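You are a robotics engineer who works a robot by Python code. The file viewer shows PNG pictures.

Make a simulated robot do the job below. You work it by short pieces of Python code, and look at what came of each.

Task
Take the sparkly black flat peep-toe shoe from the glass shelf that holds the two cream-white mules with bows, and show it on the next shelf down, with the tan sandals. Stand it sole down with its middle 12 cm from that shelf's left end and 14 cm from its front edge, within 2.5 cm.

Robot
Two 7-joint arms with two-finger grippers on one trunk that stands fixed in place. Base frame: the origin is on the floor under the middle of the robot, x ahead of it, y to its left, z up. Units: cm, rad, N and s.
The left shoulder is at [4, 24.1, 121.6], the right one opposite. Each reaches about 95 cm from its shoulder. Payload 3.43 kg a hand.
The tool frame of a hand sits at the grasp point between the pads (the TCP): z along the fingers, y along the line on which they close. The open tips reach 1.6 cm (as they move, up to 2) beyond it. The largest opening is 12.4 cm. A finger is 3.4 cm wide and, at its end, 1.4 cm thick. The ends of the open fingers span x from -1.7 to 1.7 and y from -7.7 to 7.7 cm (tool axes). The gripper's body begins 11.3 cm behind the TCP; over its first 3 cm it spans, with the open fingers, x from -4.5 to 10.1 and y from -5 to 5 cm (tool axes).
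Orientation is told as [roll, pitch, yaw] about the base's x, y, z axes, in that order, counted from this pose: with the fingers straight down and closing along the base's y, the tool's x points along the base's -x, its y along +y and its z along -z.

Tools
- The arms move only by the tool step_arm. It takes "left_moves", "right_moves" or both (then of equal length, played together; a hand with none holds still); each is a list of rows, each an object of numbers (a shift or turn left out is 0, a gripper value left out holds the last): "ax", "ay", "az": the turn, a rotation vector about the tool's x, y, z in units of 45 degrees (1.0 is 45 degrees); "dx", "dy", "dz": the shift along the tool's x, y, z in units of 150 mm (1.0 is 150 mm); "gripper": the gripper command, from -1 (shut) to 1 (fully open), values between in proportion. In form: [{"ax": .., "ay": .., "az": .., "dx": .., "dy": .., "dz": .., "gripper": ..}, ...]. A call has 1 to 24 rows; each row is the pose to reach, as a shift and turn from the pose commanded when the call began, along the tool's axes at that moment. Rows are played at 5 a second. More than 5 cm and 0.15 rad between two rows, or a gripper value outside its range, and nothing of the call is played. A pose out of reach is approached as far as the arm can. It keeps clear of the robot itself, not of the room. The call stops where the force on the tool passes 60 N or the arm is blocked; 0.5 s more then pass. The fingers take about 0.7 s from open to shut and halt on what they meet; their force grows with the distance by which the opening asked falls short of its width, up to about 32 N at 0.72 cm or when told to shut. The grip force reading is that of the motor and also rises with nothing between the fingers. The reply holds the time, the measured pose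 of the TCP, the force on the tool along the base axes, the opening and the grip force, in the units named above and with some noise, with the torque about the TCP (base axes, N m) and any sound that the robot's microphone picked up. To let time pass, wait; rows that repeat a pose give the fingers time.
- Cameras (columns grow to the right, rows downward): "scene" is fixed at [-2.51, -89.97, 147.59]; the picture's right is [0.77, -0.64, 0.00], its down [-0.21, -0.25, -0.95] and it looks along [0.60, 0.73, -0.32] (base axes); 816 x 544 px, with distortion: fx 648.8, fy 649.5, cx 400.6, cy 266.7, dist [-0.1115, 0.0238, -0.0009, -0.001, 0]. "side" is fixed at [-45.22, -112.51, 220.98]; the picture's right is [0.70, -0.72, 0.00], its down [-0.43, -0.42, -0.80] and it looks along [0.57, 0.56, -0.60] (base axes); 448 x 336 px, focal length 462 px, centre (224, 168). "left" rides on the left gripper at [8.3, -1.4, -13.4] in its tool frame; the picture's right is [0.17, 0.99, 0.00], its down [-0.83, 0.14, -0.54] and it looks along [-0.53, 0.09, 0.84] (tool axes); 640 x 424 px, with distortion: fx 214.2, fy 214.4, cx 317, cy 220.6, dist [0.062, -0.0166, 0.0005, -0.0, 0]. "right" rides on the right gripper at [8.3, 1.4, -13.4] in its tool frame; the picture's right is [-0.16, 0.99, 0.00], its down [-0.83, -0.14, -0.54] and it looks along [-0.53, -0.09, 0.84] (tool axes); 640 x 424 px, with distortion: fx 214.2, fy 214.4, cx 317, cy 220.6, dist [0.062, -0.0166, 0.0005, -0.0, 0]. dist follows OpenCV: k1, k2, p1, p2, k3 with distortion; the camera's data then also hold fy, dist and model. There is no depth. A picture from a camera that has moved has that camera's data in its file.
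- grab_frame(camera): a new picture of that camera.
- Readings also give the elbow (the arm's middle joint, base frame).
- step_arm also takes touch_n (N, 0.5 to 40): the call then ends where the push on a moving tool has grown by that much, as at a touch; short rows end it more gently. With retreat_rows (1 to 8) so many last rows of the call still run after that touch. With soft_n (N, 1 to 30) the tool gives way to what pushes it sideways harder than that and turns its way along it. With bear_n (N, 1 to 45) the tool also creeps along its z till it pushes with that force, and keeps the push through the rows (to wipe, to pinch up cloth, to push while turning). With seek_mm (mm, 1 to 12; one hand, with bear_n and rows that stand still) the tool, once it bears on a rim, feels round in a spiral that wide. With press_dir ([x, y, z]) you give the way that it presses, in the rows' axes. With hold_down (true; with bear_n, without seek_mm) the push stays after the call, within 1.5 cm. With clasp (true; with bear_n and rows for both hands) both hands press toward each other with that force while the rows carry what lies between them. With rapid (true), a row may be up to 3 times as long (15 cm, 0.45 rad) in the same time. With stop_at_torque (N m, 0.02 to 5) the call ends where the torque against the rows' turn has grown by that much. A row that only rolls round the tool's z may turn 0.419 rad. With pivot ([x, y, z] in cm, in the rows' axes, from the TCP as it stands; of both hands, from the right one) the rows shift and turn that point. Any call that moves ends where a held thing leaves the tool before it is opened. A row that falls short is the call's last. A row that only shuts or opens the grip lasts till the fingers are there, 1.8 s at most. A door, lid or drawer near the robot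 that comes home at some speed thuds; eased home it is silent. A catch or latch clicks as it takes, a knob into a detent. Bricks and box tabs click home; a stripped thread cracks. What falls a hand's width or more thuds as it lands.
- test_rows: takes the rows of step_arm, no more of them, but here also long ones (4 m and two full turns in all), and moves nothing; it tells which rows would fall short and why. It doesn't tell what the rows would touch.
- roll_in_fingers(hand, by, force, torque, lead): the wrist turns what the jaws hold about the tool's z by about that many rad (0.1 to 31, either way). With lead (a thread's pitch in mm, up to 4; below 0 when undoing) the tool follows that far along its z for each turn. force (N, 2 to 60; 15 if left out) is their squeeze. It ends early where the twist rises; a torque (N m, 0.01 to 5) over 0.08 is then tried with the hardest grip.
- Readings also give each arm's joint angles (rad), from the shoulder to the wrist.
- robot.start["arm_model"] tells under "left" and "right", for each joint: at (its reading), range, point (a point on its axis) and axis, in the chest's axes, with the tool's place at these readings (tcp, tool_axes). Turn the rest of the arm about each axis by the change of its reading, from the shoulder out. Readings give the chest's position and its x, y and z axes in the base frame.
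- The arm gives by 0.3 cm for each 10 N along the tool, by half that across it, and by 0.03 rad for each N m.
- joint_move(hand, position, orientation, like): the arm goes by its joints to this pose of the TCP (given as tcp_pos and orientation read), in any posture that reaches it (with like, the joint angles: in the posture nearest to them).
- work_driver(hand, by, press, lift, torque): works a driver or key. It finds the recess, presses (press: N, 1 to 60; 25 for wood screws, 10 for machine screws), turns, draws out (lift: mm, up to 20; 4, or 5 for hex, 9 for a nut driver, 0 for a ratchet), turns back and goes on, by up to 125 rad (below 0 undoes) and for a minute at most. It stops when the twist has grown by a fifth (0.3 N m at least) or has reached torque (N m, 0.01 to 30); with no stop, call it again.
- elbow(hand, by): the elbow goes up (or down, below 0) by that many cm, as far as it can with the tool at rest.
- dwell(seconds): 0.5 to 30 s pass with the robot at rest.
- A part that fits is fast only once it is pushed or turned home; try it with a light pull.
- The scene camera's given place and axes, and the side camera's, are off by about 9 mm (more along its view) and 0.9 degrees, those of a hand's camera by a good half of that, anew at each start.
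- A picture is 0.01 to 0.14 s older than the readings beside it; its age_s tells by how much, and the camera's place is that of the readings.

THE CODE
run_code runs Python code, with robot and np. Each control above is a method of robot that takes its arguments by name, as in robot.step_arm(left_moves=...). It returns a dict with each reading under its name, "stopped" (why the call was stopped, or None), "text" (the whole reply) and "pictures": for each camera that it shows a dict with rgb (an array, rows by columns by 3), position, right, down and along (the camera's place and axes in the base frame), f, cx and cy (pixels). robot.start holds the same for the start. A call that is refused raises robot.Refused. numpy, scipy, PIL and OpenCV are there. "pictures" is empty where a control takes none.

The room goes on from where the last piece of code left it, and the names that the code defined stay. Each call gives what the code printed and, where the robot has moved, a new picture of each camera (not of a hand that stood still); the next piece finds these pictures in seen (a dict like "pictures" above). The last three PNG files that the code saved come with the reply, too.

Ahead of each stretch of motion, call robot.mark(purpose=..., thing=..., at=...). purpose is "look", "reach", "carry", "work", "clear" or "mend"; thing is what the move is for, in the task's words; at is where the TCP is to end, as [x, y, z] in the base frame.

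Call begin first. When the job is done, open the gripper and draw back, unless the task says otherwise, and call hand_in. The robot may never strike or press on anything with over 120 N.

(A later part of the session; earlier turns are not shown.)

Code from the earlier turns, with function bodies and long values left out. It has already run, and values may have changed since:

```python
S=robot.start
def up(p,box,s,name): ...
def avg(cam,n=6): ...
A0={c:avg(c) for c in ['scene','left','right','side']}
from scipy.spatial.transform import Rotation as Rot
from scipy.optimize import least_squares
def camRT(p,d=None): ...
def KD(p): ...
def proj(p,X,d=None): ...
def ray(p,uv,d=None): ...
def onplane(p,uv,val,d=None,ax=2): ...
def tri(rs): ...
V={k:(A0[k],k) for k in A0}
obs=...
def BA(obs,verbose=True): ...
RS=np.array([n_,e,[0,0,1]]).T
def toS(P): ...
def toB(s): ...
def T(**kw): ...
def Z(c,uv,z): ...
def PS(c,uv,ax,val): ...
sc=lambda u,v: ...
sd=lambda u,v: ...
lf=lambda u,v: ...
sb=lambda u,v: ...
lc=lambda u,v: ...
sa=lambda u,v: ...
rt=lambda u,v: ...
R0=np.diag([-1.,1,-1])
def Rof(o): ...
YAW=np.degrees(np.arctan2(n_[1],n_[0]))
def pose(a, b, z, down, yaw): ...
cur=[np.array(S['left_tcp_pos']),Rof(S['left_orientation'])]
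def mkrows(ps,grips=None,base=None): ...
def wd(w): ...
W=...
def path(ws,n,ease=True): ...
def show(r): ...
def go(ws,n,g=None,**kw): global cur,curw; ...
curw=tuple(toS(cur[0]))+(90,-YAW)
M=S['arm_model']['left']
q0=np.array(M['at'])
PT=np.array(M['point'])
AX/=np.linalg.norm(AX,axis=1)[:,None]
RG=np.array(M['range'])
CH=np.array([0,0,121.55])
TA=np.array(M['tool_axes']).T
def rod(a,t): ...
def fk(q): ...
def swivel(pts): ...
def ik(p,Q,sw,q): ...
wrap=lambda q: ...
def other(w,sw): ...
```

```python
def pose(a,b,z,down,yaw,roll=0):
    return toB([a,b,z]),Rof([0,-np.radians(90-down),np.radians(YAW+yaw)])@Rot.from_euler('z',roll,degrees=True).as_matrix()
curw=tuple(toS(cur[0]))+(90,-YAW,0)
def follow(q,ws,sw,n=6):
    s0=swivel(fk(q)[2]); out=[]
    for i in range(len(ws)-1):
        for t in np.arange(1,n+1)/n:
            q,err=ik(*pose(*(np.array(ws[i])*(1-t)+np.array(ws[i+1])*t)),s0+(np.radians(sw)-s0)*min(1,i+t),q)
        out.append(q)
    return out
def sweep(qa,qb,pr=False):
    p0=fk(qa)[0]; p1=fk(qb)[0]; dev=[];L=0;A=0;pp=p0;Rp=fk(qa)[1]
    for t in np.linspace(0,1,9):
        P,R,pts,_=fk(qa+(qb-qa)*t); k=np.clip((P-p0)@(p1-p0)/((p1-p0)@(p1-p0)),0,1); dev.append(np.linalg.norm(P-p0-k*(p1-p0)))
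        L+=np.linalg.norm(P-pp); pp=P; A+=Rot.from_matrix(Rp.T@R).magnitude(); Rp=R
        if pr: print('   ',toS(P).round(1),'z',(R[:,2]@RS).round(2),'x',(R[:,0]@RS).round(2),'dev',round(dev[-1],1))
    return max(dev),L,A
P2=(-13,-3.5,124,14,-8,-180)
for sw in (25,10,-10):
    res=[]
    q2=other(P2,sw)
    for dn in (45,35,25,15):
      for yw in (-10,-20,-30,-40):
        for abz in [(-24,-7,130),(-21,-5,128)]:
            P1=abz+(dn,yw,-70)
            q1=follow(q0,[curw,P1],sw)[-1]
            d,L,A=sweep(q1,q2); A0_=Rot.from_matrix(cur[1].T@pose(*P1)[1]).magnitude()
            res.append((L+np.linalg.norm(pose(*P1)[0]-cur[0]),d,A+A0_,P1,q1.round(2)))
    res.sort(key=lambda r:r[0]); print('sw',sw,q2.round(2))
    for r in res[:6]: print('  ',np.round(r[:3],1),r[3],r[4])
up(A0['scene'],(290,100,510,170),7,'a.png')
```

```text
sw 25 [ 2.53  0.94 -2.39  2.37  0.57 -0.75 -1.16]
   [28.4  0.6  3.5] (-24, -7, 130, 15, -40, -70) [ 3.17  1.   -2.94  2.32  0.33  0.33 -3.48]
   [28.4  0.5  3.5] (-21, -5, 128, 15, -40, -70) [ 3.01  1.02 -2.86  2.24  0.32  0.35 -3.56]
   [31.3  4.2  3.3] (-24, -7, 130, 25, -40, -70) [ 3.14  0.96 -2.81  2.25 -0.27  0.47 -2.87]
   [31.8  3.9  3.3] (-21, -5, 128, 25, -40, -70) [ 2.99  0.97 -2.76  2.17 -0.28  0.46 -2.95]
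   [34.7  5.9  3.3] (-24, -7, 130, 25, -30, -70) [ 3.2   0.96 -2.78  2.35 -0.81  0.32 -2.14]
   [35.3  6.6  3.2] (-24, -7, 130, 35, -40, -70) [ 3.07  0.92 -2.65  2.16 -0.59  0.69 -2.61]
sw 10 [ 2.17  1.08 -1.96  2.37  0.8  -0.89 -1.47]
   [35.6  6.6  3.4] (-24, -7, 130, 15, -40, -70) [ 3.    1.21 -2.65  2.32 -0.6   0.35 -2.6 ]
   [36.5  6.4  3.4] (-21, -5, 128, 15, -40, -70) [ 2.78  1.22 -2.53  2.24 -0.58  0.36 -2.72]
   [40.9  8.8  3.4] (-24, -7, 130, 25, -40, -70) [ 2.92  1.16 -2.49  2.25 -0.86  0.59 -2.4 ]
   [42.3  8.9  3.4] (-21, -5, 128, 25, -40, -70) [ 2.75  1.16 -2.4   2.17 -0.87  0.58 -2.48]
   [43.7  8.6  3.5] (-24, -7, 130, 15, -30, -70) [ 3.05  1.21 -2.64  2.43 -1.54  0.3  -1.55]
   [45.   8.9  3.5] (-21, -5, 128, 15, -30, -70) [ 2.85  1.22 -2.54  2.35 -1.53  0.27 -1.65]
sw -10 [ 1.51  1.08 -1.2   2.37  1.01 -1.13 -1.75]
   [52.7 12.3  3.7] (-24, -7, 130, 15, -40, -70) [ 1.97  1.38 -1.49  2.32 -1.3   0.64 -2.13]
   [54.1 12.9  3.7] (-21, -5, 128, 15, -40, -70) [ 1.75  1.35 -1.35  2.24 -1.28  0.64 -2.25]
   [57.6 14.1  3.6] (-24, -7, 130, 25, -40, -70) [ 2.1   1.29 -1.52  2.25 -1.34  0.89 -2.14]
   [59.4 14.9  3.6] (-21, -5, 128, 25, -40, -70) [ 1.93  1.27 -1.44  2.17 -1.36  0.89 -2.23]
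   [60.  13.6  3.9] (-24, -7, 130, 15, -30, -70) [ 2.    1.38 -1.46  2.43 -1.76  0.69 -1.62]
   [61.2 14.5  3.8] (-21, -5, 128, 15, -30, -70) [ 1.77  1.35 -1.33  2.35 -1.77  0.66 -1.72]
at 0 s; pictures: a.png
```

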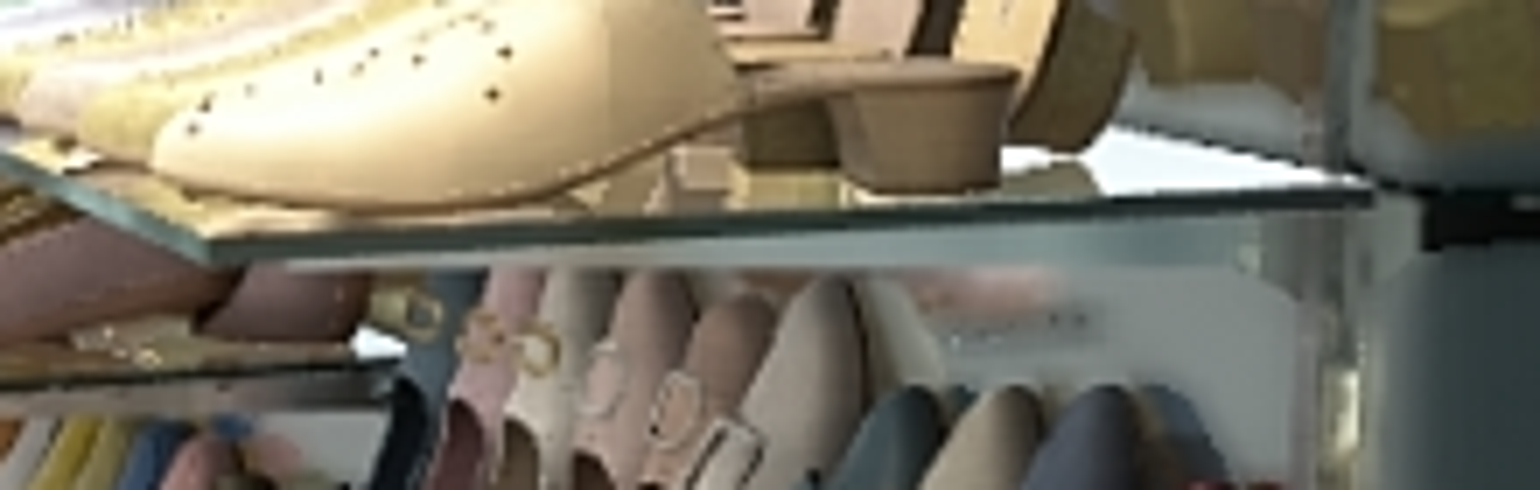

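```python
print(PS('scene',(320.7,133.6),1,-5.3),PS('scene',(320.7,138),1,-5.3),PS('scene',(335,138.8),1,-3.3),PS('scene',(400,138.8),1,-3.3))
print(T(scene=(320.7,133.6),right=(330+755/4.5,200+635/4.5)),T(scene=(320.7,138),right=(330+738/4.5,200+613/4.5)))
P1=(-23,-5,129,26,-35,-75)
for sw in (15,5,-5):
    q1=follow(q0,[curw,P1],sw)[-1]; print(sw,q1.round(2))
    print(sweep(q1,other(P2,15),True))
W2=[P2,(-3,-4,120.5,5,-6,-180),(10.3,-5.5,119.2,5,-6,-180),(10.3,-5.5,120.5,0,-6,-180),(-7,-3.5,120.5,0,-6,-180),(-13,-2.5,120.5,0,-17,-180),(-17.5,-3.5,120,0,-28,-180),(-18.5,-5,112,0,-28,-180),(-18.5,-7.5,103,0,-18,-180),(-17,-11,94,0,-5,-180),(-12,-12,89,2,0,-180),(10,-12,88,3,0,-180),(10,-12,85.8,5,0,-180),(-10,-12,92,5,0,-180)]
print([round(float(wd(w)),1) for w in W2])
for sw in (15,-10,-40):
    print(sw); print(np.array(follow(other(P2,15),W2,sw,3)).round(2))
print(robot.test_rows(left_moves=mkrows([pose(*w) for w in path([curw,P1],15)]))['text'])
pw=[pose(*w) for w in path([curw,P1],15)]
print([round(Rot.from_matrix(a[1].T@b[1]).magnitude(),3) for a,b in zip(pw,pw[1:])])
```

```text
[ -6.1  -5.3 134.3] [ -6.1  -5.3 133.5] [ -2.9  -3.3 133. ] [ 10.1  -3.3 132.3]
(array([ -6. ,  -4.9, 134.2]), {'scene': [-0.0, 0.0], 'right': [0.0, 0.0]}) (array([ -6. ,  -5. , 133.5]), {'scene': [0.1, -0.1], 'right': [-0.0, -0.1]})
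15 [ 3.03  1.1  -2.64  2.25 -0.86  0.51 -2.25]
    [-23.  -5. 129.] z [ 0.74 -0.52 -0.44] x [-0.65 -0.73 -0.23] dev 0.0
    [-21.8  -7.7 130.7] z [ 0.75 -0.58 -0.32] x [-0.62 -0.78 -0.02] dev 3.4
    [-20.5  -9.2 132.3] z [ 0.77 -0.61 -0.21] x [-0.57 -0.8   0.2 ] dev 5.9
    [-18.9  -9.7 133.3] z [ 0.8  -0.58 -0.11] x [-0.49 -0.76  0.43] dev 7.5
    [-17.2  -9.3 133.6] z [ 0.85 -0.53 -0.05] x [-0.38 -0.67  0.64] dev 8.2
    [-15.5  -8.2 132.8] z [ 0.9  -0.44 -0.03] x [-0.24 -0.54  0.8 ] dev 7.8
    [-14.1  -6.7 130.9] z [ 0.94 -0.34 -0.06] x [-0.08 -0.39  0.92] dev 6.3
    [-13.2  -5.1 127.9] z [ 0.96 -0.24 -0.13] x [ 0.08 -0.21  0.97] dev 3.7
    [-13.   -3.5 124. ] z [ 0.96 -0.14 -0.24] x [ 0.24 -0.03  0.97] dev 0.0
(np.float64(8.177288514785639), np.float64(22.44016516566132), 2.0941324673560446)
5 [ 2.8   1.22 -2.34  2.25 -1.15  0.65 -2.07]
    [-23.  -5. 129.] z [ 0.74 -0.52 -0.44] x [-0.65 -0.73 -0.23] dev 0.0
    [-22.6  -8.5 130.8] z [ 0.72 -0.62 -0.32] x [-0.66 -0.75 -0.02] dev 3.9
    [-21.8 -10.6 132.8] z [ 0.72 -0.67 -0.19] x [-0.63 -0.74  0.22] dev 6.9
    [-20.4 -11.3 134.4] z [ 0.75 -0.66 -0.08] x [-0.56 -0.69  0.45] dev 8.7
    [-18.6 -10.9 135.1] z [ 0.8 -0.6  0. ] x [-0.46 -0.61  0.65] dev 9.5
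    [-16.5  -9.5 134.5] z [ 0.86 -0.5   0.03] x [-0.31 -0.48  0.82] dev 9.2
    [-14.6  -7.6 132.3] z [ 0.92 -0.39 -0.01] x [-0.13 -0.34  0.93] dev 7.6
    [-13.3  -5.5 128.8] z [ 0.96 -0.26 -0.1 ] x [ 0.05 -0.19  0.98] dev 4.5
    [-13.   -3.5 124. ] z [ 0.96 -0.14 -0.24] x [ 0.24 -0.03  0.97] dev 0.0
(np.float64(9.534225921305552), np.float64(26.73617954327557), 2.154025065735481)
-5 [ 2.37  1.3  -1.84  2.25 -1.37  0.82 -1.98]
    [-23.  -5. 129.] z [ 0.74 -0.52 -0.44] x [-0.65 -0.73 -0.23] dev 0.0
    [-23.4  -9.5 130.8] z [ 0.68 -0.66 -0.32] x [-0.7  -0.72 -0.01] dev 4.9
    [-23.2 -12.4 133. ] z [ 0.66 -0.73 -0.18] x [-0.7  -0.68  0.22] dev 8.4
    [-22.1 -13.6 135. ] z [ 0.67 -0.74 -0.05] x [-0.64 -0.62  0.45] dev 10.5
    [-20.1 -13.3 136.1] z [ 0.73 -0.68  0.04] x [-0.53 -0.53  0.66] dev 11.3
    [-17.6 -11.7 135.6] z [ 0.81 -0.58  0.08] x [-0.38 -0.41  0.83] dev 10.8
    [-15.2  -9.4 133.4] z [ 0.89 -0.45  0.04] x [-0.18 -0.29  0.94] dev 9.0
    [-13.4  -6.5 129.4] z [ 0.95 -0.29 -0.07] x [ 0.03 -0.16  0.99] dev 5.3
    [-13.   -3.5 124. ] z [ 0.96 -0.14 -0.24] x [ 0.24 -0.03  0.97] dev 0.0
(np.float64(11.267476052605941), np.float64(31.83791047719857), 2.242985556878314)
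[32.3, 39.7, 52.5, 52.4, 35.9, 33.3, 32.7, 32.5, 32.3, 36.9, 43.3, 60.7, 61.5, 41.8]
15
[[ 1.93  0.85 -1.97  2.12  0.27 -0.9  -1.1 ]
 [ 1.78  0.57 -1.88  1.63  0.21 -0.69 -1.16]
 [ 1.77  0.57 -1.88  1.64  0.04 -0.73 -1.02]
 [ 1.93  0.94 -2.03  2.25  0.1  -0.99 -0.96]
 [ 2.12  1.16 -2.24  2.34 -0.25 -0.62 -0.89]
 [ 2.32  1.27 -2.47  2.35 -0.86 -0.36 -0.47]
 [ 1.86  1.28 -2.24  2.36 -0.96 -0.49 -0.55]
 [ 1.39  1.12 -2.06  2.37 -0.69 -0.94 -0.79]
 [ 1.24  0.74 -2.19  2.22 -0.4  -1.62 -0.62]
 [ 1.22  0.55 -2.19  2.   -0.23 -1.71 -0.51]
 [ 1.23  0.23 -2.02  1.23 -0.33 -1.07 -0.56]
 [ 1.21  0.22 -2.02  1.19 -0.34 -1.04 -0.56]
 [ 1.31  0.56 -2.16  2.05 -0.12 -1.63 -0.59]]
-10
[[ 1.37  0.88 -1.29  2.12  0.49 -0.96 -1.63]
 [ 1.42  0.58 -1.37  1.63  0.4  -0.74 -1.72]
 [ 1.41  0.58 -1.37  1.64  0.23 -0.71 -1.6 ]
 [ 1.28  0.97 -1.26  2.25  0.31 -0.96 -1.52]
 [ 1.1   1.19 -1.07  2.34  0.36 -0.57 -1.76]
 [ 0.84  1.3  -0.82  2.35  0.73 -0.25 -2.28]
 [ 0.51  1.24 -0.72  2.36  0.15 -0.2  -1.96]
 [ 0.48  1.11 -1.03  2.37 -0.54 -0.57 -1.37]
 [ 0.73  0.86 -1.59  2.22 -0.61 -1.21 -1.04]
 [ 0.82  0.68 -1.7   2.   -0.51 -1.35 -0.93]
 [ 0.99  0.29 -1.59  1.23 -0.56 -0.87 -0.89]
 [ 0.98  0.27 -1.59  1.19 -0.57 -0.84 -0.89]
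 [ 0.9   0.68 -1.66  2.05 -0.33 -1.33 -1.03]]
-40
[[ 0.87  0.63 -0.66  2.12  0.68 -1.14 -2.16]
 [ 1.06  0.41 -0.81  1.63  0.57 -0.87 -2.29]
 [ 1.04  0.41 -0.81  1.64  0.44 -0.78 -2.24]
 [ 0.74  0.69 -0.59  2.25  0.57 -1.07 -2.13]
 [ 0.54  0.83 -0.33  2.34  0.93 -0.85 -2.47]
 [ 0.38  0.88 -0.14  2.35  1.38 -0.75 -2.88]
 [ 0.13  0.81 -0.15  2.36  1.3  -0.62 -3.1 ]
 [-0.02  0.75 -0.37  2.37  0.41 -0.44 -2.63]
 [ 0.13  0.71 -0.88  2.22 -0.68 -0.74 -1.58]
 [ 0.3   0.6  -1.07  2.   -0.71 -0.9  -1.41]
 [ 0.7   0.22 -1.07  1.23 -0.78 -0.59 -1.32]
 [ 0.7   0.21 -1.08  1.19 -0.78 -0.57 -1.31]
 [ 0.38  0.59 -1.04  2.05 -0.45 -0.96 -1.58]]
every row is in reach
[0.06, 0.091, 0.092, 0.094, 0.096, 0.099, 0.102, 0.105, 0.109, 0.113, 0.117, 0.121, 0.083, 0.042]
at 0 s; pictures: scene, side
```

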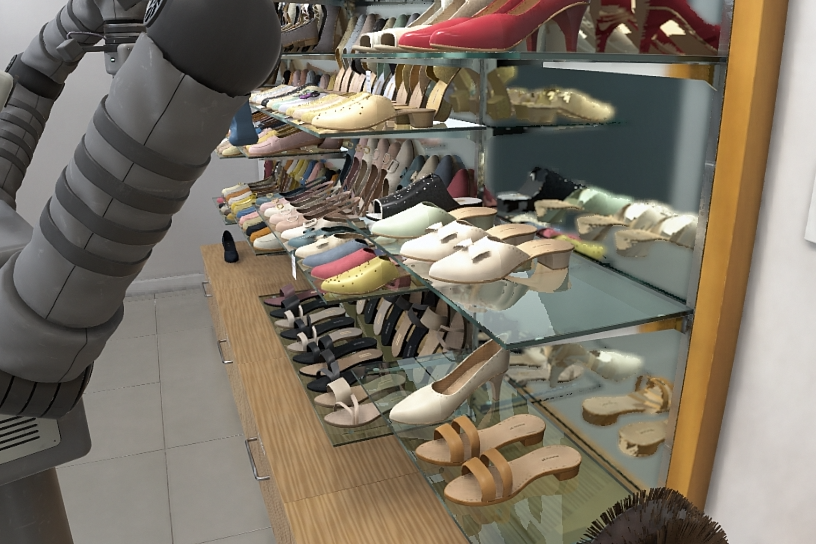

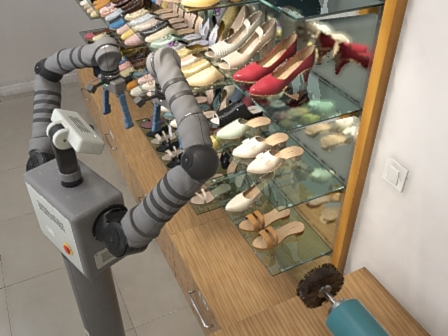

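```python
THING="sparkly black flat peep-toe shoe"
P1=(-23,-5,128,24,-35,-80)
robot.mark(purpose="reach",thing=THING,at=toB([10.3,-5.5,119.2]).round(1).tolist())
r=go([P1],16,g=np.linspace(0.97,0.65,16))
q1=np.array(r['left_joint angles']); print(np.degrees(swivel(fk(q1)[2])))
for sw in (25,15,5):
    print(other(P2,sw).round(2)); print(sweep(q1,other(P2,sw),True))
V['L1']=(avg('left'),'left')
up(V['L1'][0],(0,0,640,424),2.2,'a.png')
```

```text
clock: 4.0
left_tcp_pos: [46.61, 15.79, 128.02]
left_orientation: [-1.147, -0.155, 0.561]
left_wrist_force: [1.2, 1.5, -0.3]
left_torque: [0.0, 0.0, -0.01]
left_finger_gap: 10.23
left_grasp_force: 0.1
left_joint angles: [1.648, 1.309, -1.087, 2.279, -1.571, 0.963, -1.85]
left_elbow: [15.9, 59.04, 124.24]
right_tcp_pos: [30.95, -14.14, 140.46]
right_orientation: [0.002, -0.002, -0.002]
right_wrist_force: [0.4, 0.4, 0.4]
right_torque: [0.04, 0.0, 0.04]
right_finger_gap: 12.4
right_grasp_force: 0.0
right_joint angles: [2.683, 0.581, -1.707, 1.655, -1.578, 2.525, -2.937]
right_elbow: [18.78, -41.45, 150.29]
left joints allow a turn about the tool's z of: [1.047, -4.712]
chest position: [-0.01, -0.06, 121.54]
chest axes: [[1.0, 0.0, 0.0], [0.0, 1.0, 0.0], [0.0, 0.0, 1.0]]
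TCP shelf [-22.84  -5.02 128.02]
-16.11572822158995
[ 2.53  0.94 -2.39  2.37  0.57 -0.75 -1.16]
    [-22.9  -5.  128.1] z [ 0.75 -0.53 -0.41] x [-0.62 -0.77 -0.15] dev 0.0
    [-23.9 -11.  129.4] z [ 0.65 -0.7  -0.31] x [-0.71 -0.7   0.07] dev 6.2
    [-24.5 -15.2 131.3] z [ 0.58 -0.79 -0.19] x [-0.73 -0.61  0.31] dev 10.8
    [-24.  -17.7 133. ] z [ 0.56 -0.83 -0.08] x [-0.68 -0.51  0.53] dev 13.6
    [-22.2 -18.4 133.9] z [ 0.6 -0.8  0. ] x [-0.55 -0.41  0.73] dev 14.6
    [-19.4 -17.4 133.5] z [ 0.7  -0.72  0.03] x [-0.37 -0.32  0.87] dev 14.0
    [-16.2 -14.6 131.5] z [ 0.82 -0.58 -0.01] x [-0.15 -0.23  0.96] dev 11.7
    [-13.8  -9.9 128.2] z [ 0.92 -0.38 -0.11] x [ 0.06 -0.14  0.99] dev 7.0
    [-13.   -3.5 124. ] z [ 0.96 -0.14 -0.24] x [ 0.24 -0.03  0.97] dev 0.0
(np.float64(14.632640567604838), np.float64(37.66830788916265), 2.288851499870276)
[ 2.31  1.04 -2.12  2.37  0.73 -0.84 -1.38]
    [-22.9  -5.  128.1] z [ 0.75 -0.53 -0.41] x [-0.62 -0.77 -0.15] dev 0.0
    [-24.1 -10.7 130. ] z [ 0.65 -0.7  -0.29] x [-0.72 -0.69  0.06] dev 6.1
    [-24.7 -14.5 132.6] z [ 0.59 -0.8  -0.14] x [-0.75 -0.6   0.28] dev 10.6
    [-24.1 -16.3 135.1] z [ 0.58 -0.82  0.  ] x [-0.71 -0.5   0.5 ] dev 13.3
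    [-22.1 -16.3 136.6] z [ 0.63 -0.77  0.1 ] x [-0.6  -0.39  0.7 ] dev 14.2
    [-19.1 -14.8 136.3] z [ 0.73 -0.67  0.14] x [-0.43 -0.3   0.85] dev 13.4
    [-15.9 -12.1 134. ] z [ 0.85 -0.52  0.08] x [-0.22 -0.2   0.95] dev 11.1
    [-13.6  -8.2 129.7] z [ 0.94 -0.34 -0.05] x [ 0.01 -0.12  0.99] dev 6.6
    [-13.   -3.5 124. ] z [ 0.96 -0.14 -0.24] x [ 0.24 -0.03  0.97] dev 0.0
(np.float64(14.158792475010282), np.float64(38.15038983813017), 2.30448695416542)
[ 2.01  1.1  -1.78  2.37  0.86 -0.94 -1.55]
    [-22.9  -5.  128.1] z [ 0.75 -0.53 -0.41] x [-0.62 -0.77 -0.15] dev 0.0
    [-24.2 -10.5 130.6] z [ 0.66 -0.71 -0.26] x [-0.72 -0.69  0.05] dev 6.2
    [-24.8 -13.9 133.9] z [ 0.6  -0.8  -0.09] x [-0.76 -0.6   0.26] dev 10.8
    [-24.2 -15.1 137.1] z [ 0.59 -0.8   0.08] x [-0.73 -0.49  0.47] dev 13.6
    [-22.1 -14.4 139. ] z [ 0.65 -0.73  0.2 ] x [-0.64 -0.38  0.67] dev 14.5
    [-18.9 -12.4 138.8] z [ 0.76 -0.61  0.24] x [-0.48 -0.28  0.83] dev 13.6
    [-15.6  -9.7 136. ] z [ 0.88 -0.45  0.16] x [-0.27 -0.18  0.95] dev 11.3
    [-13.3  -6.6 130.8] z [ 0.96 -0.29 -0.01] x [-0.02 -0.1   0.99] dev 6.7
    [-13.   -3.5 124. ] z [ 0.96 -0.14 -0.24] x [ 0.24 -0.03  0.97] dev 0.0
(np.float64(14.453752295935859), np.float64(40.156719264134786), 2.347070131871176)
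at 4 s; pictures: scene, left, side, a.png
```

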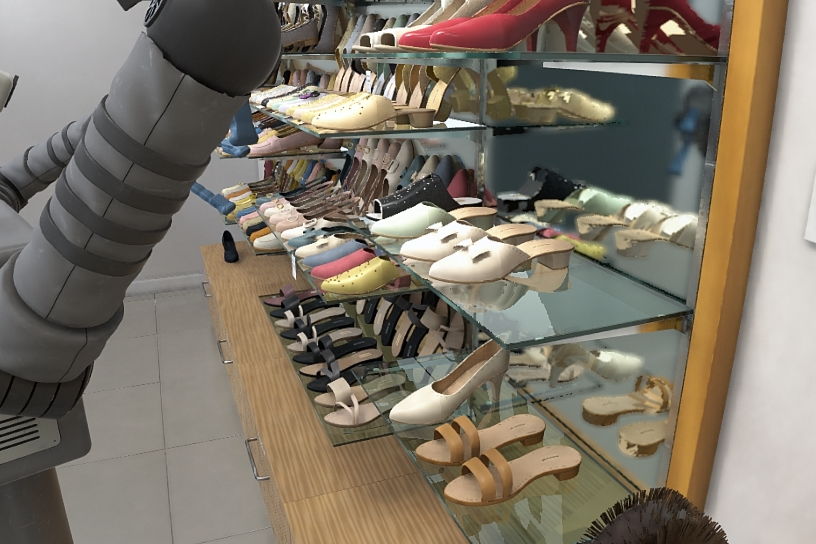

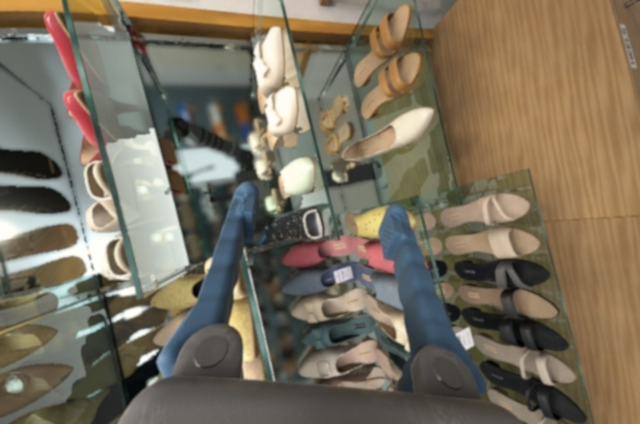

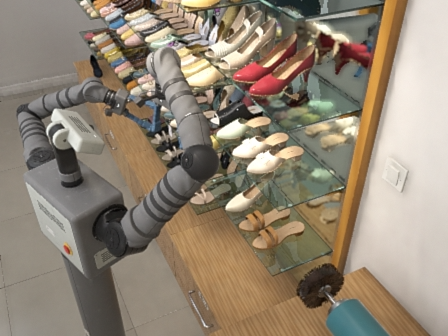

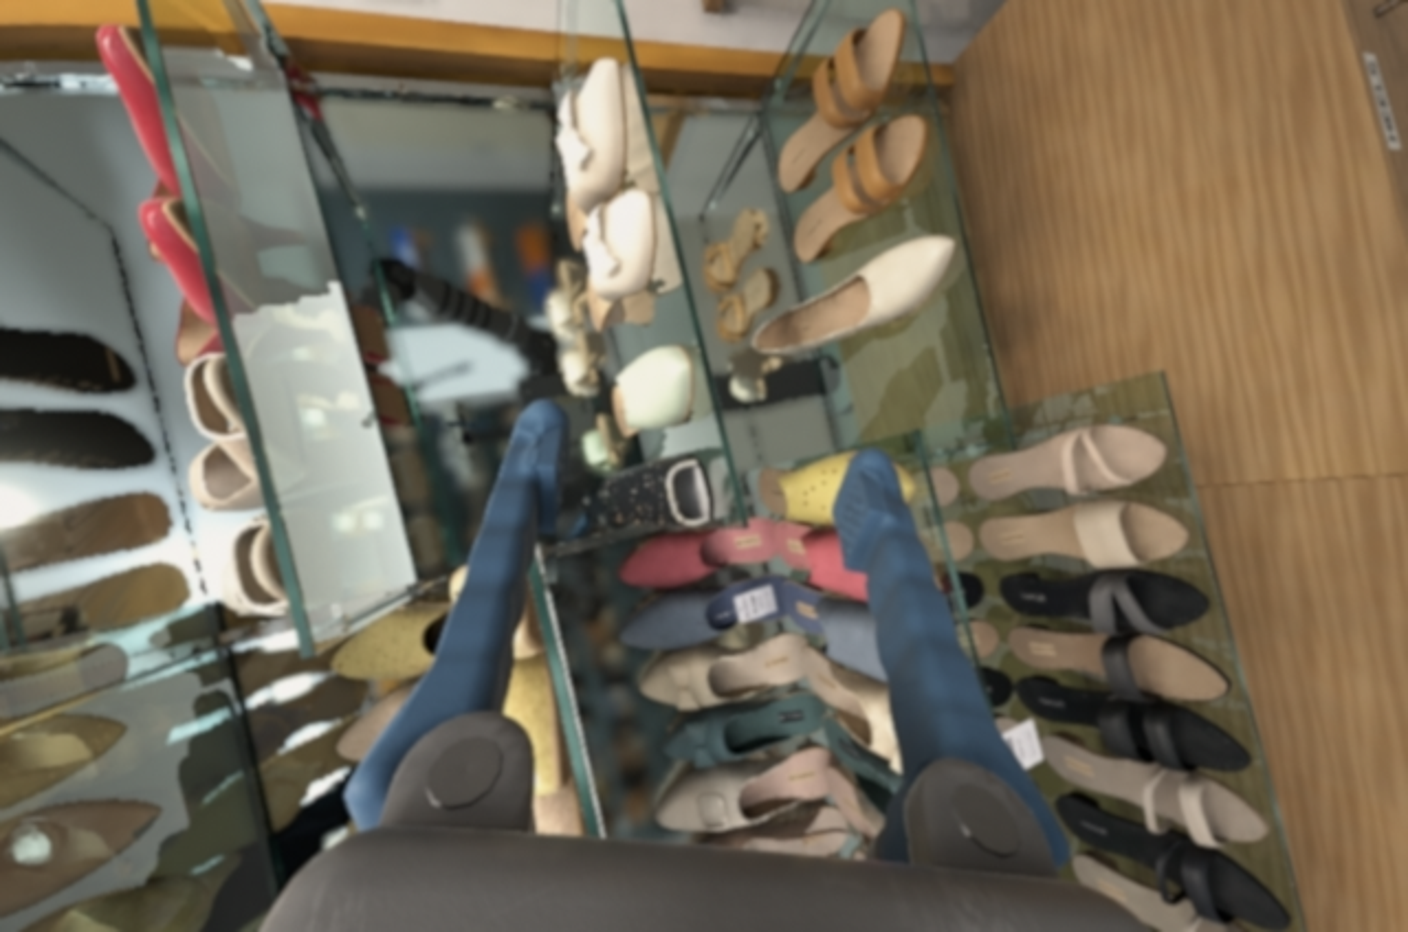

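```python
res=[]
pg=pose(-3,-4,120.5,5,-6,-180)
for sw in (35,25,15,5):
  for yw in (-8,-16,-24):
    for dn in (14,6):
      for abz in [(-13,-3.5,124),(-13,-6,123),(-11,-5,121.5)]:
        w=abz+(dn,yw,-180); q2=other(w,sw)
        if q2 is None or ((q2<RG[:,0]+.12)|(q2>RG[:,1]-.08)).any(): continue
        d,L,A=sweep(q1,q2)
        res.append((L+np.linalg.norm(pose(*w)[0]-pg[0]),d,A+Rot.from_matrix(pg[1].T@pose(*w)[1]).magnitude(),sw,w,q2))
res.sort(key=lambda r:r[0])
for x in res[:14]: print(np.round(x[:4],1),x[4],x[5].round(2))
sweep(q1,res[0][5],True)
up(V['L1'][0],(220,130,380,270),8,'a.png')
```

```text
[33.1  8.8  2.3 15. ] (-11, -5, 121.5, 6, -24, -180) [ 2.16  1.09 -2.18  2.24 -0.07 -0.37 -1.1 ]
[34.3  8.4  2.3 15. ] (-13, -3.5, 124, 6, -24, -180) [ 2.34  1.14 -2.3   2.26 -0.03 -0.3  -1.13]
[35.7  9.8  2.3 15. ] (-13, -6, 123, 6, -24, -180) [ 2.25  1.1  -2.22  2.31  0.03 -0.4  -1.15]
[36.2  9.   2.3  5. ] (-11, -5, 121.5, 6, -24, -180) [ 1.84  1.15 -1.8   2.24  0.35 -0.38 -1.61]
[36.7 10.9  2.4 25. ] (-11, -5, 121.5, 14, -24, -180) [ 2.44  0.96 -2.44  2.21  0.06 -0.28 -1.1 ]
[38.3 10.9  2.2 15. ] (-11, -5, 121.5, 6, -16, -180) [ 2.13  1.05 -2.13  2.31  0.17 -0.66 -1.15]
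[38.6  9.   2.3  5. ] (-13, -3.5, 124, 6, -24, -180) [ 2.    1.21 -1.9   2.26  0.51 -0.33 -1.73]
[38.6 11.9  2.2 25. ] (-11, -5, 121.5, 6, -16, -180) [ 2.35  0.96 -2.4   2.31 -0.03 -0.68 -0.84]
[38.7  9.9  2.3  5. ] (-13, -6, 123, 6, -24, -180) [ 1.92  1.17 -1.83  2.31  0.42 -0.43 -1.61]
[39.5 10.7  2.4 15. ] (-11, -5, 121.5, 14, -24, -180) [ 2.23  1.06 -2.17  2.21  0.59 -0.33 -1.69]
[39.8 10.6  2.2 15. ] (-13, -3.5, 124, 6, -16, -180) [ 2.3   1.11 -2.24  2.35  0.23 -0.58 -1.2 ]
[39.9 10.7  2.3  5. ] (-11, -5, 121.5, 6, -16, -180) [ 1.83  1.11 -1.78  2.31  0.37 -0.68 -1.45]
[41.  11.9  2.3 15. ] (-13, -6, 123, 6, -16, -180) [ 2.21  1.07 -2.15  2.38  0.25 -0.7  -1.17]
[41.3 12.9  2.3 25. ] (-13, -6, 123, 6, -16, -180) [ 2.43  0.97 -2.42  2.38  0.06 -0.7  -0.87]
    [-22.9  -5.  128.1] z [ 0.75 -0.53 -0.41] x [-0.62 -0.77 -0.15] dev 0.0
    [-22.8  -8.7 128. ] z [ 0.68 -0.65 -0.34] x [-0.67 -0.74  0.06] dev 3.6
    [-22.5 -11.3 128.3] z [ 0.63 -0.73 -0.26] x [-0.67 -0.69  0.27] dev 6.4
    [-21.6 -13.  128.7] z [ 0.62 -0.77 -0.18] x [-0.62 -0.61  0.48] dev 8.1
    [-20.  -13.6 128.8] z [ 0.63 -0.77 -0.1 ] x [-0.53 -0.52  0.67] dev 8.8
    [-17.9 -13.  128.3] z [ 0.68 -0.73 -0.05] x [-0.39 -0.42  0.82] dev 8.4
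    [-15.5 -11.4 127. ] z [ 0.75 -0.66 -0.03] x [-0.23 -0.3   0.93] dev 6.9
    [-13.   -8.7 124.7] z [ 0.84 -0.55 -0.05] x [-0.06 -0.17  0.98] dev 4.2
    [-11.   -5.  121.5] z [ 0.91 -0.4  -0.1 ] x [ 0.1  -0.04  0.99] dev 0.0
at 4 s; pictures: a.png
```

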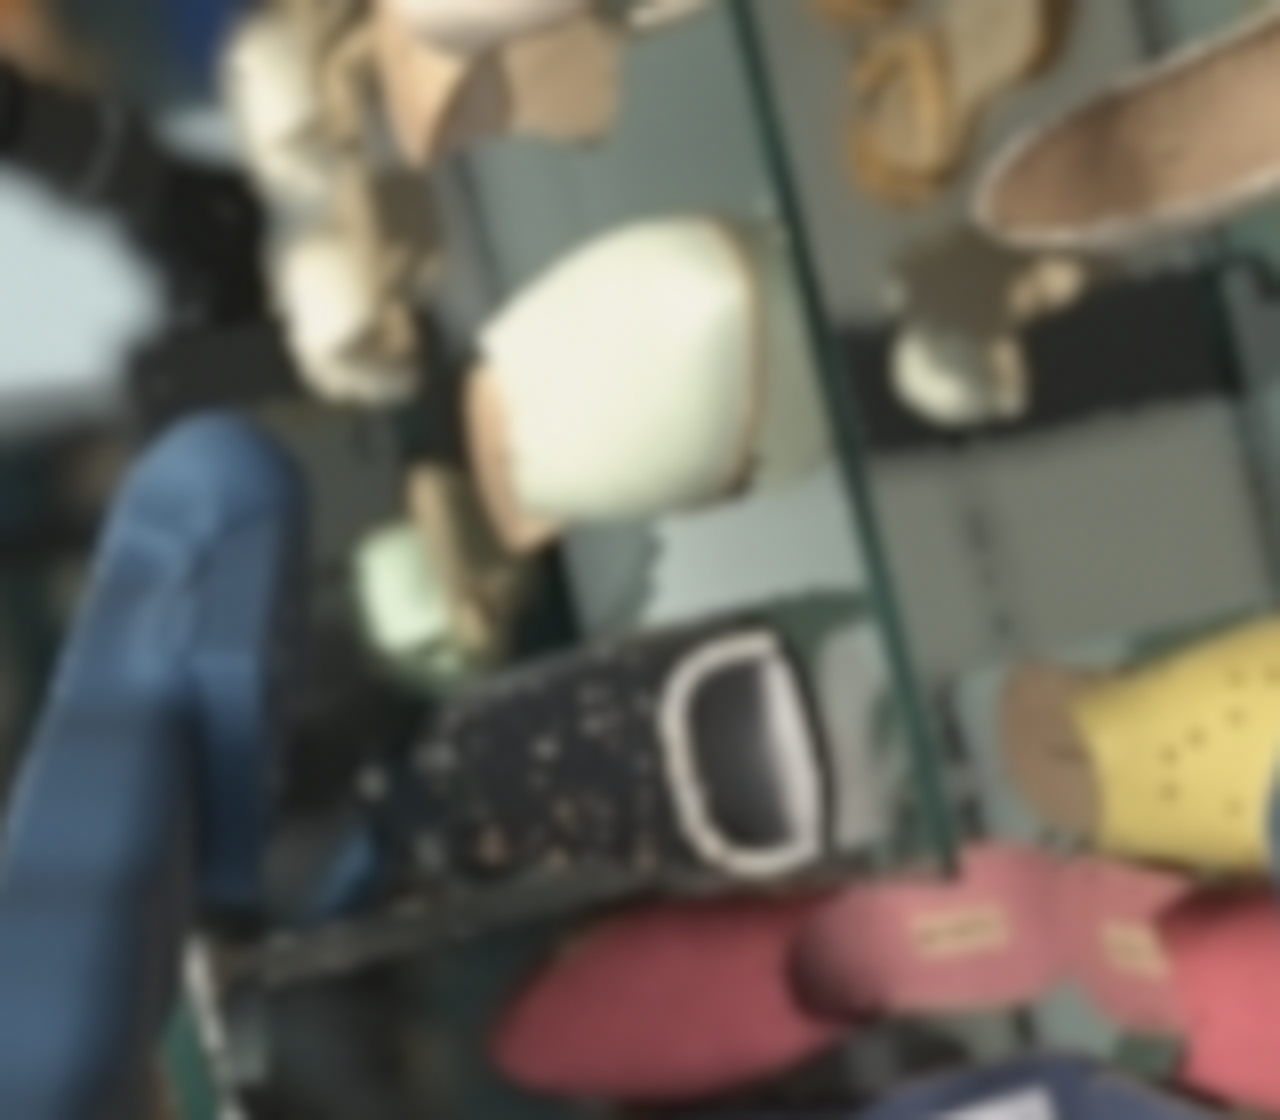

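```python
P2=(-11,-5,122,6,-19,-180); q2=other(P2,15); print(q2.round(2),sweep(q1,q2))
p,Q=pose(*P2); o=Rot.from_matrix(Q@R0.T).as_euler('xyz'); print(o, np.abs(Rof(o)-Q).max(), np.abs(Rof(r['left_orientation'])-cur[1]).max())
r=robot.joint_move(hand='left',position=p.tolist(),orientation=o.tolist(),like=q2.tolist())
show(r); cur=[p,Q]; curw=P2
print(Rot.from_matrix(Q.T@Rof(r['left_orientation'])).as_rotvec())
V['L2']=(avg('left'),'left'); V['S2']=(avg('scene'),'scene')
up(V['L2'][0],(0,0,640,424),2.2,'a.png')
up(V['S2'][0],(180,90,500,290),4.5,'b.png')
```

```text
[ 2.16  1.07 -2.15  2.29  0.11 -0.54 -1.16] (np.float64(10.265360192194485), np.float64(28.37150148215558), 2.0259229406082433)
[-0.          1.46607657  2.48255295] 4.440892098500626e-16 0.004255404644396249
clock: 6.9
left_tcp_pos: [57.85, 11.98, 122.0]
left_orientation: [-0.005, 1.464, 2.478]
left_wrist_force: [1.2, 0.0, 0.3]
left_torque: [0.02, 0.01, 0.03]
left_finger_gap: 10.23
left_grasp_force: 0.0
left_joint angles: [2.119, 1.079, -2.105, 2.286, 0.159, -0.545, -1.218]
left_elbow: [21.52, 54.99, 130.51]
right_tcp_pos: [30.96, -14.14, 140.46]
right_orientation: [0.002, -0.002, -0.002]
right_wrist_force: [-0.5, 0.3, 0.0]
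right_torque: [-0.02, -0.02, -0.01]
right_finger_gap: 12.4
right_grasp_force: 0.1
right_joint angles: [2.683, 0.581, -1.707, 1.655, -1.578, 2.525, -2.937]
right_elbow: [18.78, -41.45, 150.29]
chest position: [0.0, -0.06, 121.54]
chest axes: [[1.0, 0.0, -0.0001], [0.0, 1.0, 0.0], [0.0001, 0.0, 1.0]]
TCP shelf [-10.97  -5.01 122.  ]
[ 0.00047249 -0.00207536  0.0004858 ]
at 7 s; pictures: scene, left, side, a.png, b.png
```

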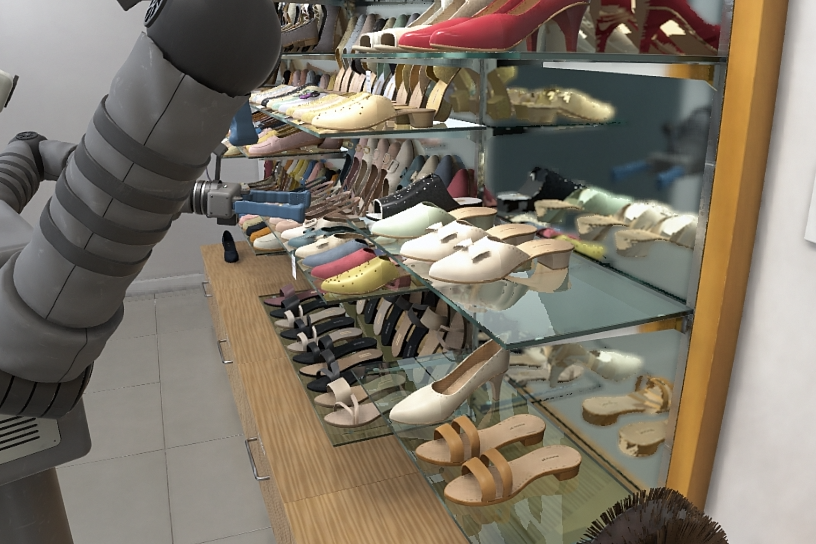

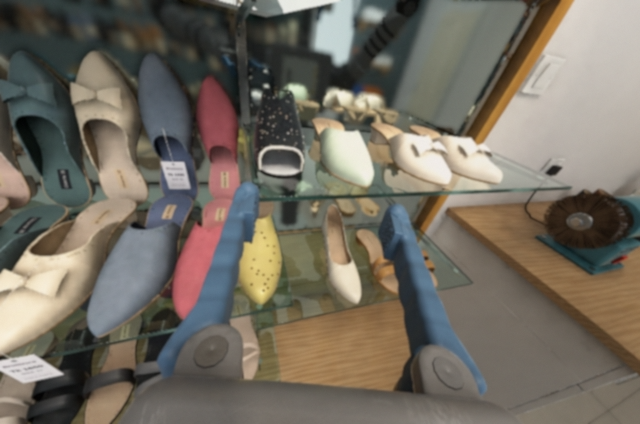

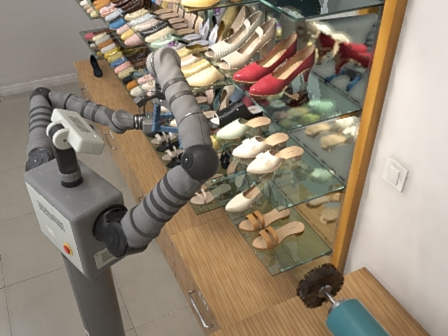

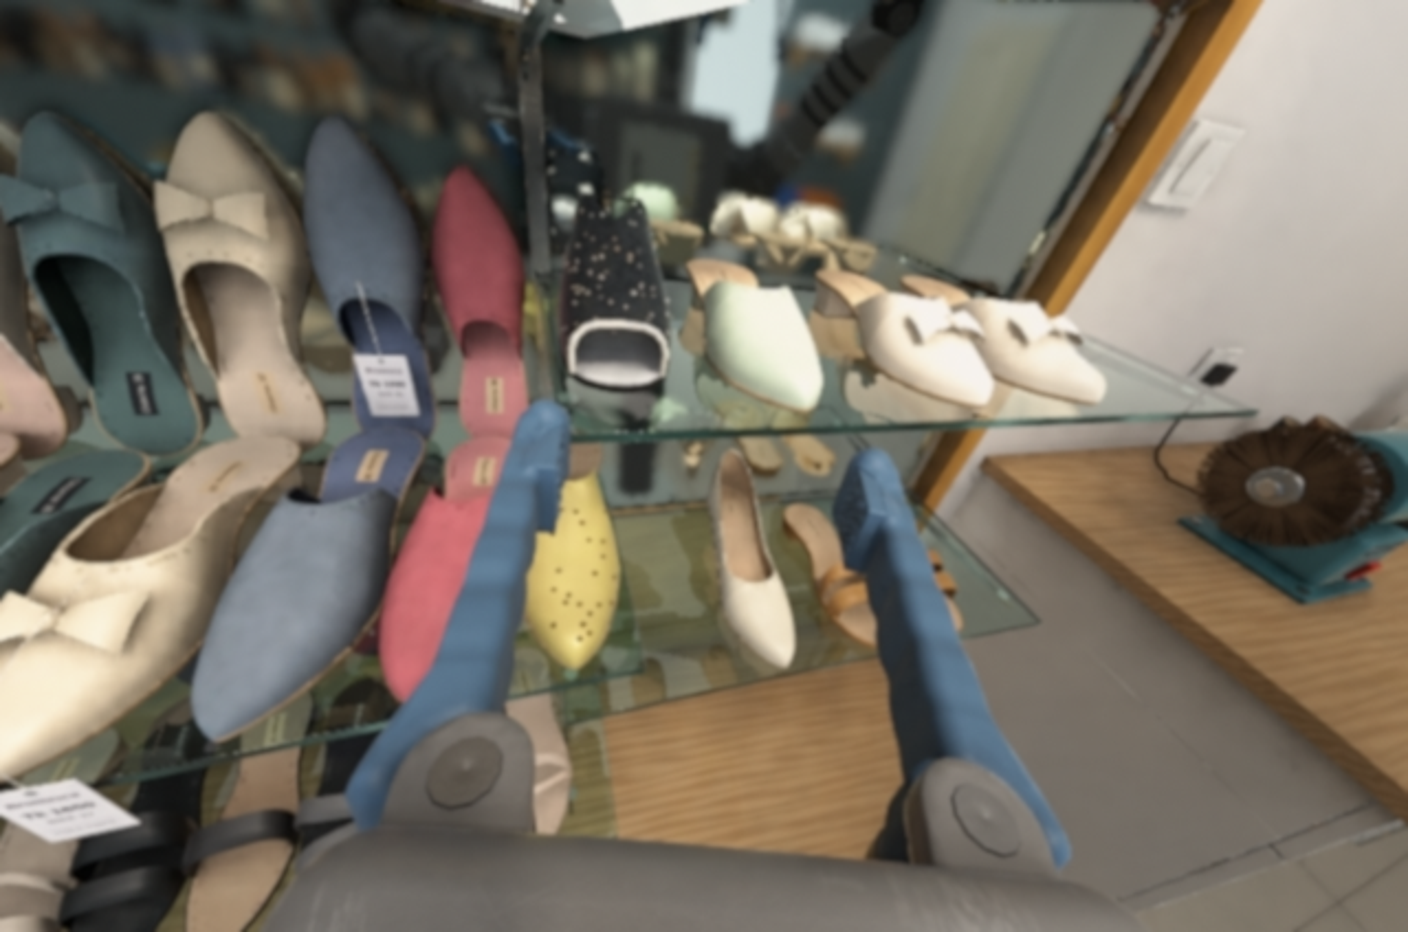

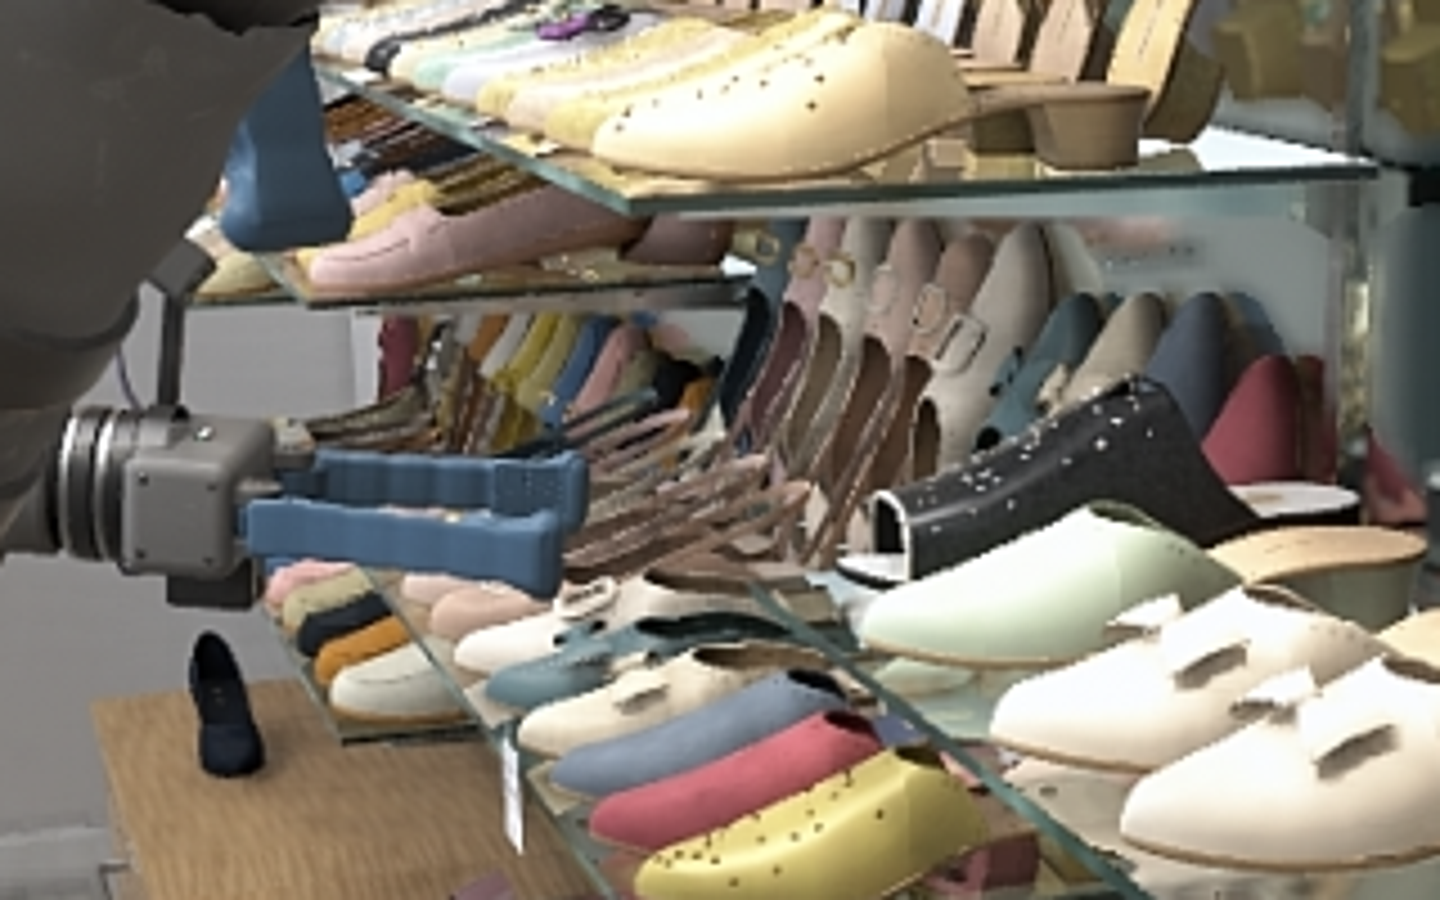

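```python
h=lambda u,v:(u/2.2,v/2.2)
obs['gtoe']['L2']=h(810,407); obs['m2toe']['L2']=h(987,400); obs['m1toe']['L2']=h(1101,396); obs['UFR']['L2']=h(1256,410); obs['LFR']['L2']=h(1040,622); obs['ptoe']['L2']=h(785,669)
obs['ptoe']['L1']=h(955,243); obs['s2toe']['L1']=h(925,117); obs['s1toe']['L1']=h(901,11); obs['UFL']['L1']=(220+940/8,130+878/8)
obs['NLFR']=dict(scene=sb(422,1104),left=lc(383,88),side=sd(137,772),L1=h(1164,372))
obs['ytoe']=dict(scene=sb(365,385),left=lc(398,392),L2=h(573,668))
obs['NUFR']=dict(scene=(320.7,133.6),right=(330+755/4.5,200+635/4.5))
obs['TFL']=dict(scene=sa(402,155),L1=h(306,655))
D,X=BA(obs)
for k in X: print(k,toS(X[k]).round(1))
def gam(p,g=0.6): return (255*(p['rgb']/255.)**g).astype(np.uint8)
up(gam(V['L2'][0]),(230,70,390,210),8,'a.png')
```

```text
scene [-0.3895 -0.112  -0.1061  0.0146  0.0044  0.0046]
side [ 0.1078  0.1229  0.1624 -0.0068 -0.0009 -0.0031]
left [-0.3582  0.1291 -0.139   0.0055 -0.0096  0.0031]
right [ 0.2634  0.2351 -0.2829  0.0022  0.0019 -0.0007]
m1toe [ 56.  -25.9 118.3] {'scene': [0.2, -0.6], 'right': [0.9, 0.3], 'left': [-0.4, 0.1], 'side': [0.6, 0.9], 'L2': [0.0, 1.5]}
m2toe [ 59.7 -14.9 118.4] {'scene': [-0.4, -0.2], 'right': [-0.0, 0.9], 'left': [-0.2, 0.3], 'side': [0.6, 0.6], 'L2': [-0.1, 0.8]}
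gtoe [ 64.3  -1.6 118.3] {'scene': [0.3, -0.5], 'right': [0.2, 0.2], 'side': [-0.1, 1.0], 'L2': [0.0, 0.3]}
UFR [ 48.9 -46.4 116.8] {'scene': [-0.1, 0.3], 'right': [0.1, 0.4], 'side': [0.0, -0.4], 'L2': [0.1, -0.1]}
LFR [ 48.9 -46.4  84. ] {'left': [0.1, -0.0], 'right': [-0.9, -0.8], 'side': [-0.4, -0.2], 'L2': [-0.4, -0.5]}
LFL [69.  12.4 84.1] {'scene': [0.0, -0.0], 'left': [0.0, -0.1]}
UFL [ 69.1  12.6 117.2] {'scene': [-0.0, -0.2], 'left': [-0.1, 0.5], 'L1': [0.8, -0.2]}
s1toe [ 53.6 -32.3  86.4] {'scene': [-0.2, -0.1], 'right': [-0.1, 0.0], 'left': [1.5, 1.0], 'side': [0.6, 1.0], 'L1': [-0.6, -0.7]}
s2toe [ 57.3 -21.5  86.4] {'scene': [-0.8, 0.2], 'right': [-0.2, -0.1], 'left': [-0.4, 0.4], 'side': [0.3, 0.8], 'L1': [-0.3, 0.5]}
ptoe [61.8 -9.3 85.6] {'scene': [-0.3, 0.2], 'right': [0.7, -0.1], 'side': [0.3, -0.0], 'L2': [-0.1, -1.3], 'L1': [0.4, -0.4]}
s1logo [ 71.9 -37.8  87. ] {'scene': [-0.0, 0.1], 'right': [0.1, -0.0], 'left': [-0.1, -0.1], 'side': [0.1, -0.5]}
s2logo [ 75.1 -28.1  87.1] {'scene': [0.1, -0.1], 'right': [0.1, -0.3], 'left': [-0.1, 0.1]}
m1logo [ 73.8 -31.2 120.6] {'scene': [0.1, -0.5], 'right': [0.2, -0.3], 'left': [0.0, -0.4], 'side': [0.3, -0.1]}
m2logo [ 77.3 -21.7 120.5] {'scene': [0.1, 0.0], 'right': [-0.1, 0.2], 'left': [0.0, -0.0], 'side': [-0.5, 0.1]}
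NLFR [62.4 10.3 69.4] {'scene': [0.3, -0.1], 'left': [-0.5, -0.3], 'side': [-0.4, -0.2], 'L1': [0.2, 0.2]}
ytoe [ 63.5  14.5 104. ] {'scene': [-0.6, 0.4], 'left': [-0.1, 0.1], 'L2': [-0.1, -0.4]}
NUFR [ 61.9   9.8 134.7] {'scene': [-0.0, 0.1], 'right': [-0.0, 0.1]}
TFL [ 69.4  12.5 148.3] {'scene': [0.1, 0.4], 'L1': [-0.2, 0.1]}
m1toe [ -0.5 -41.4 118.3]
m2toe [ -0.5 -29.9 118.4]
gtoe [ -0.5 -15.7 118.3]
UFR [ -0.6 -63.1 116.8]
LFR [ -0.6 -63.1  84. ]
LFL [-0.5 -1.  84.1]
UFL [ -0.5  -0.8 117.2]
s1toe [ -0.7 -48.3  86.4]
s2toe [ -0.7 -36.9  86.4]
ptoe [ -0.4 -23.9  85.6]
s1logo [ 18.3 -47.6  87. ]
s2logo [ 18.3 -37.5  87.1]
m1logo [ 18.  -40.8 120.6]
m2logo [ 18.2 -30.6 120.5]
NLFR [-6.2 -5.2 69.4]
ytoe [ -6.4  -0.8 104. ]
NUFR [ -6.4  -5.8 134.7]
TFL [ -0.3  -0.8 148.3]
at 7 s; pictures: a.png
```

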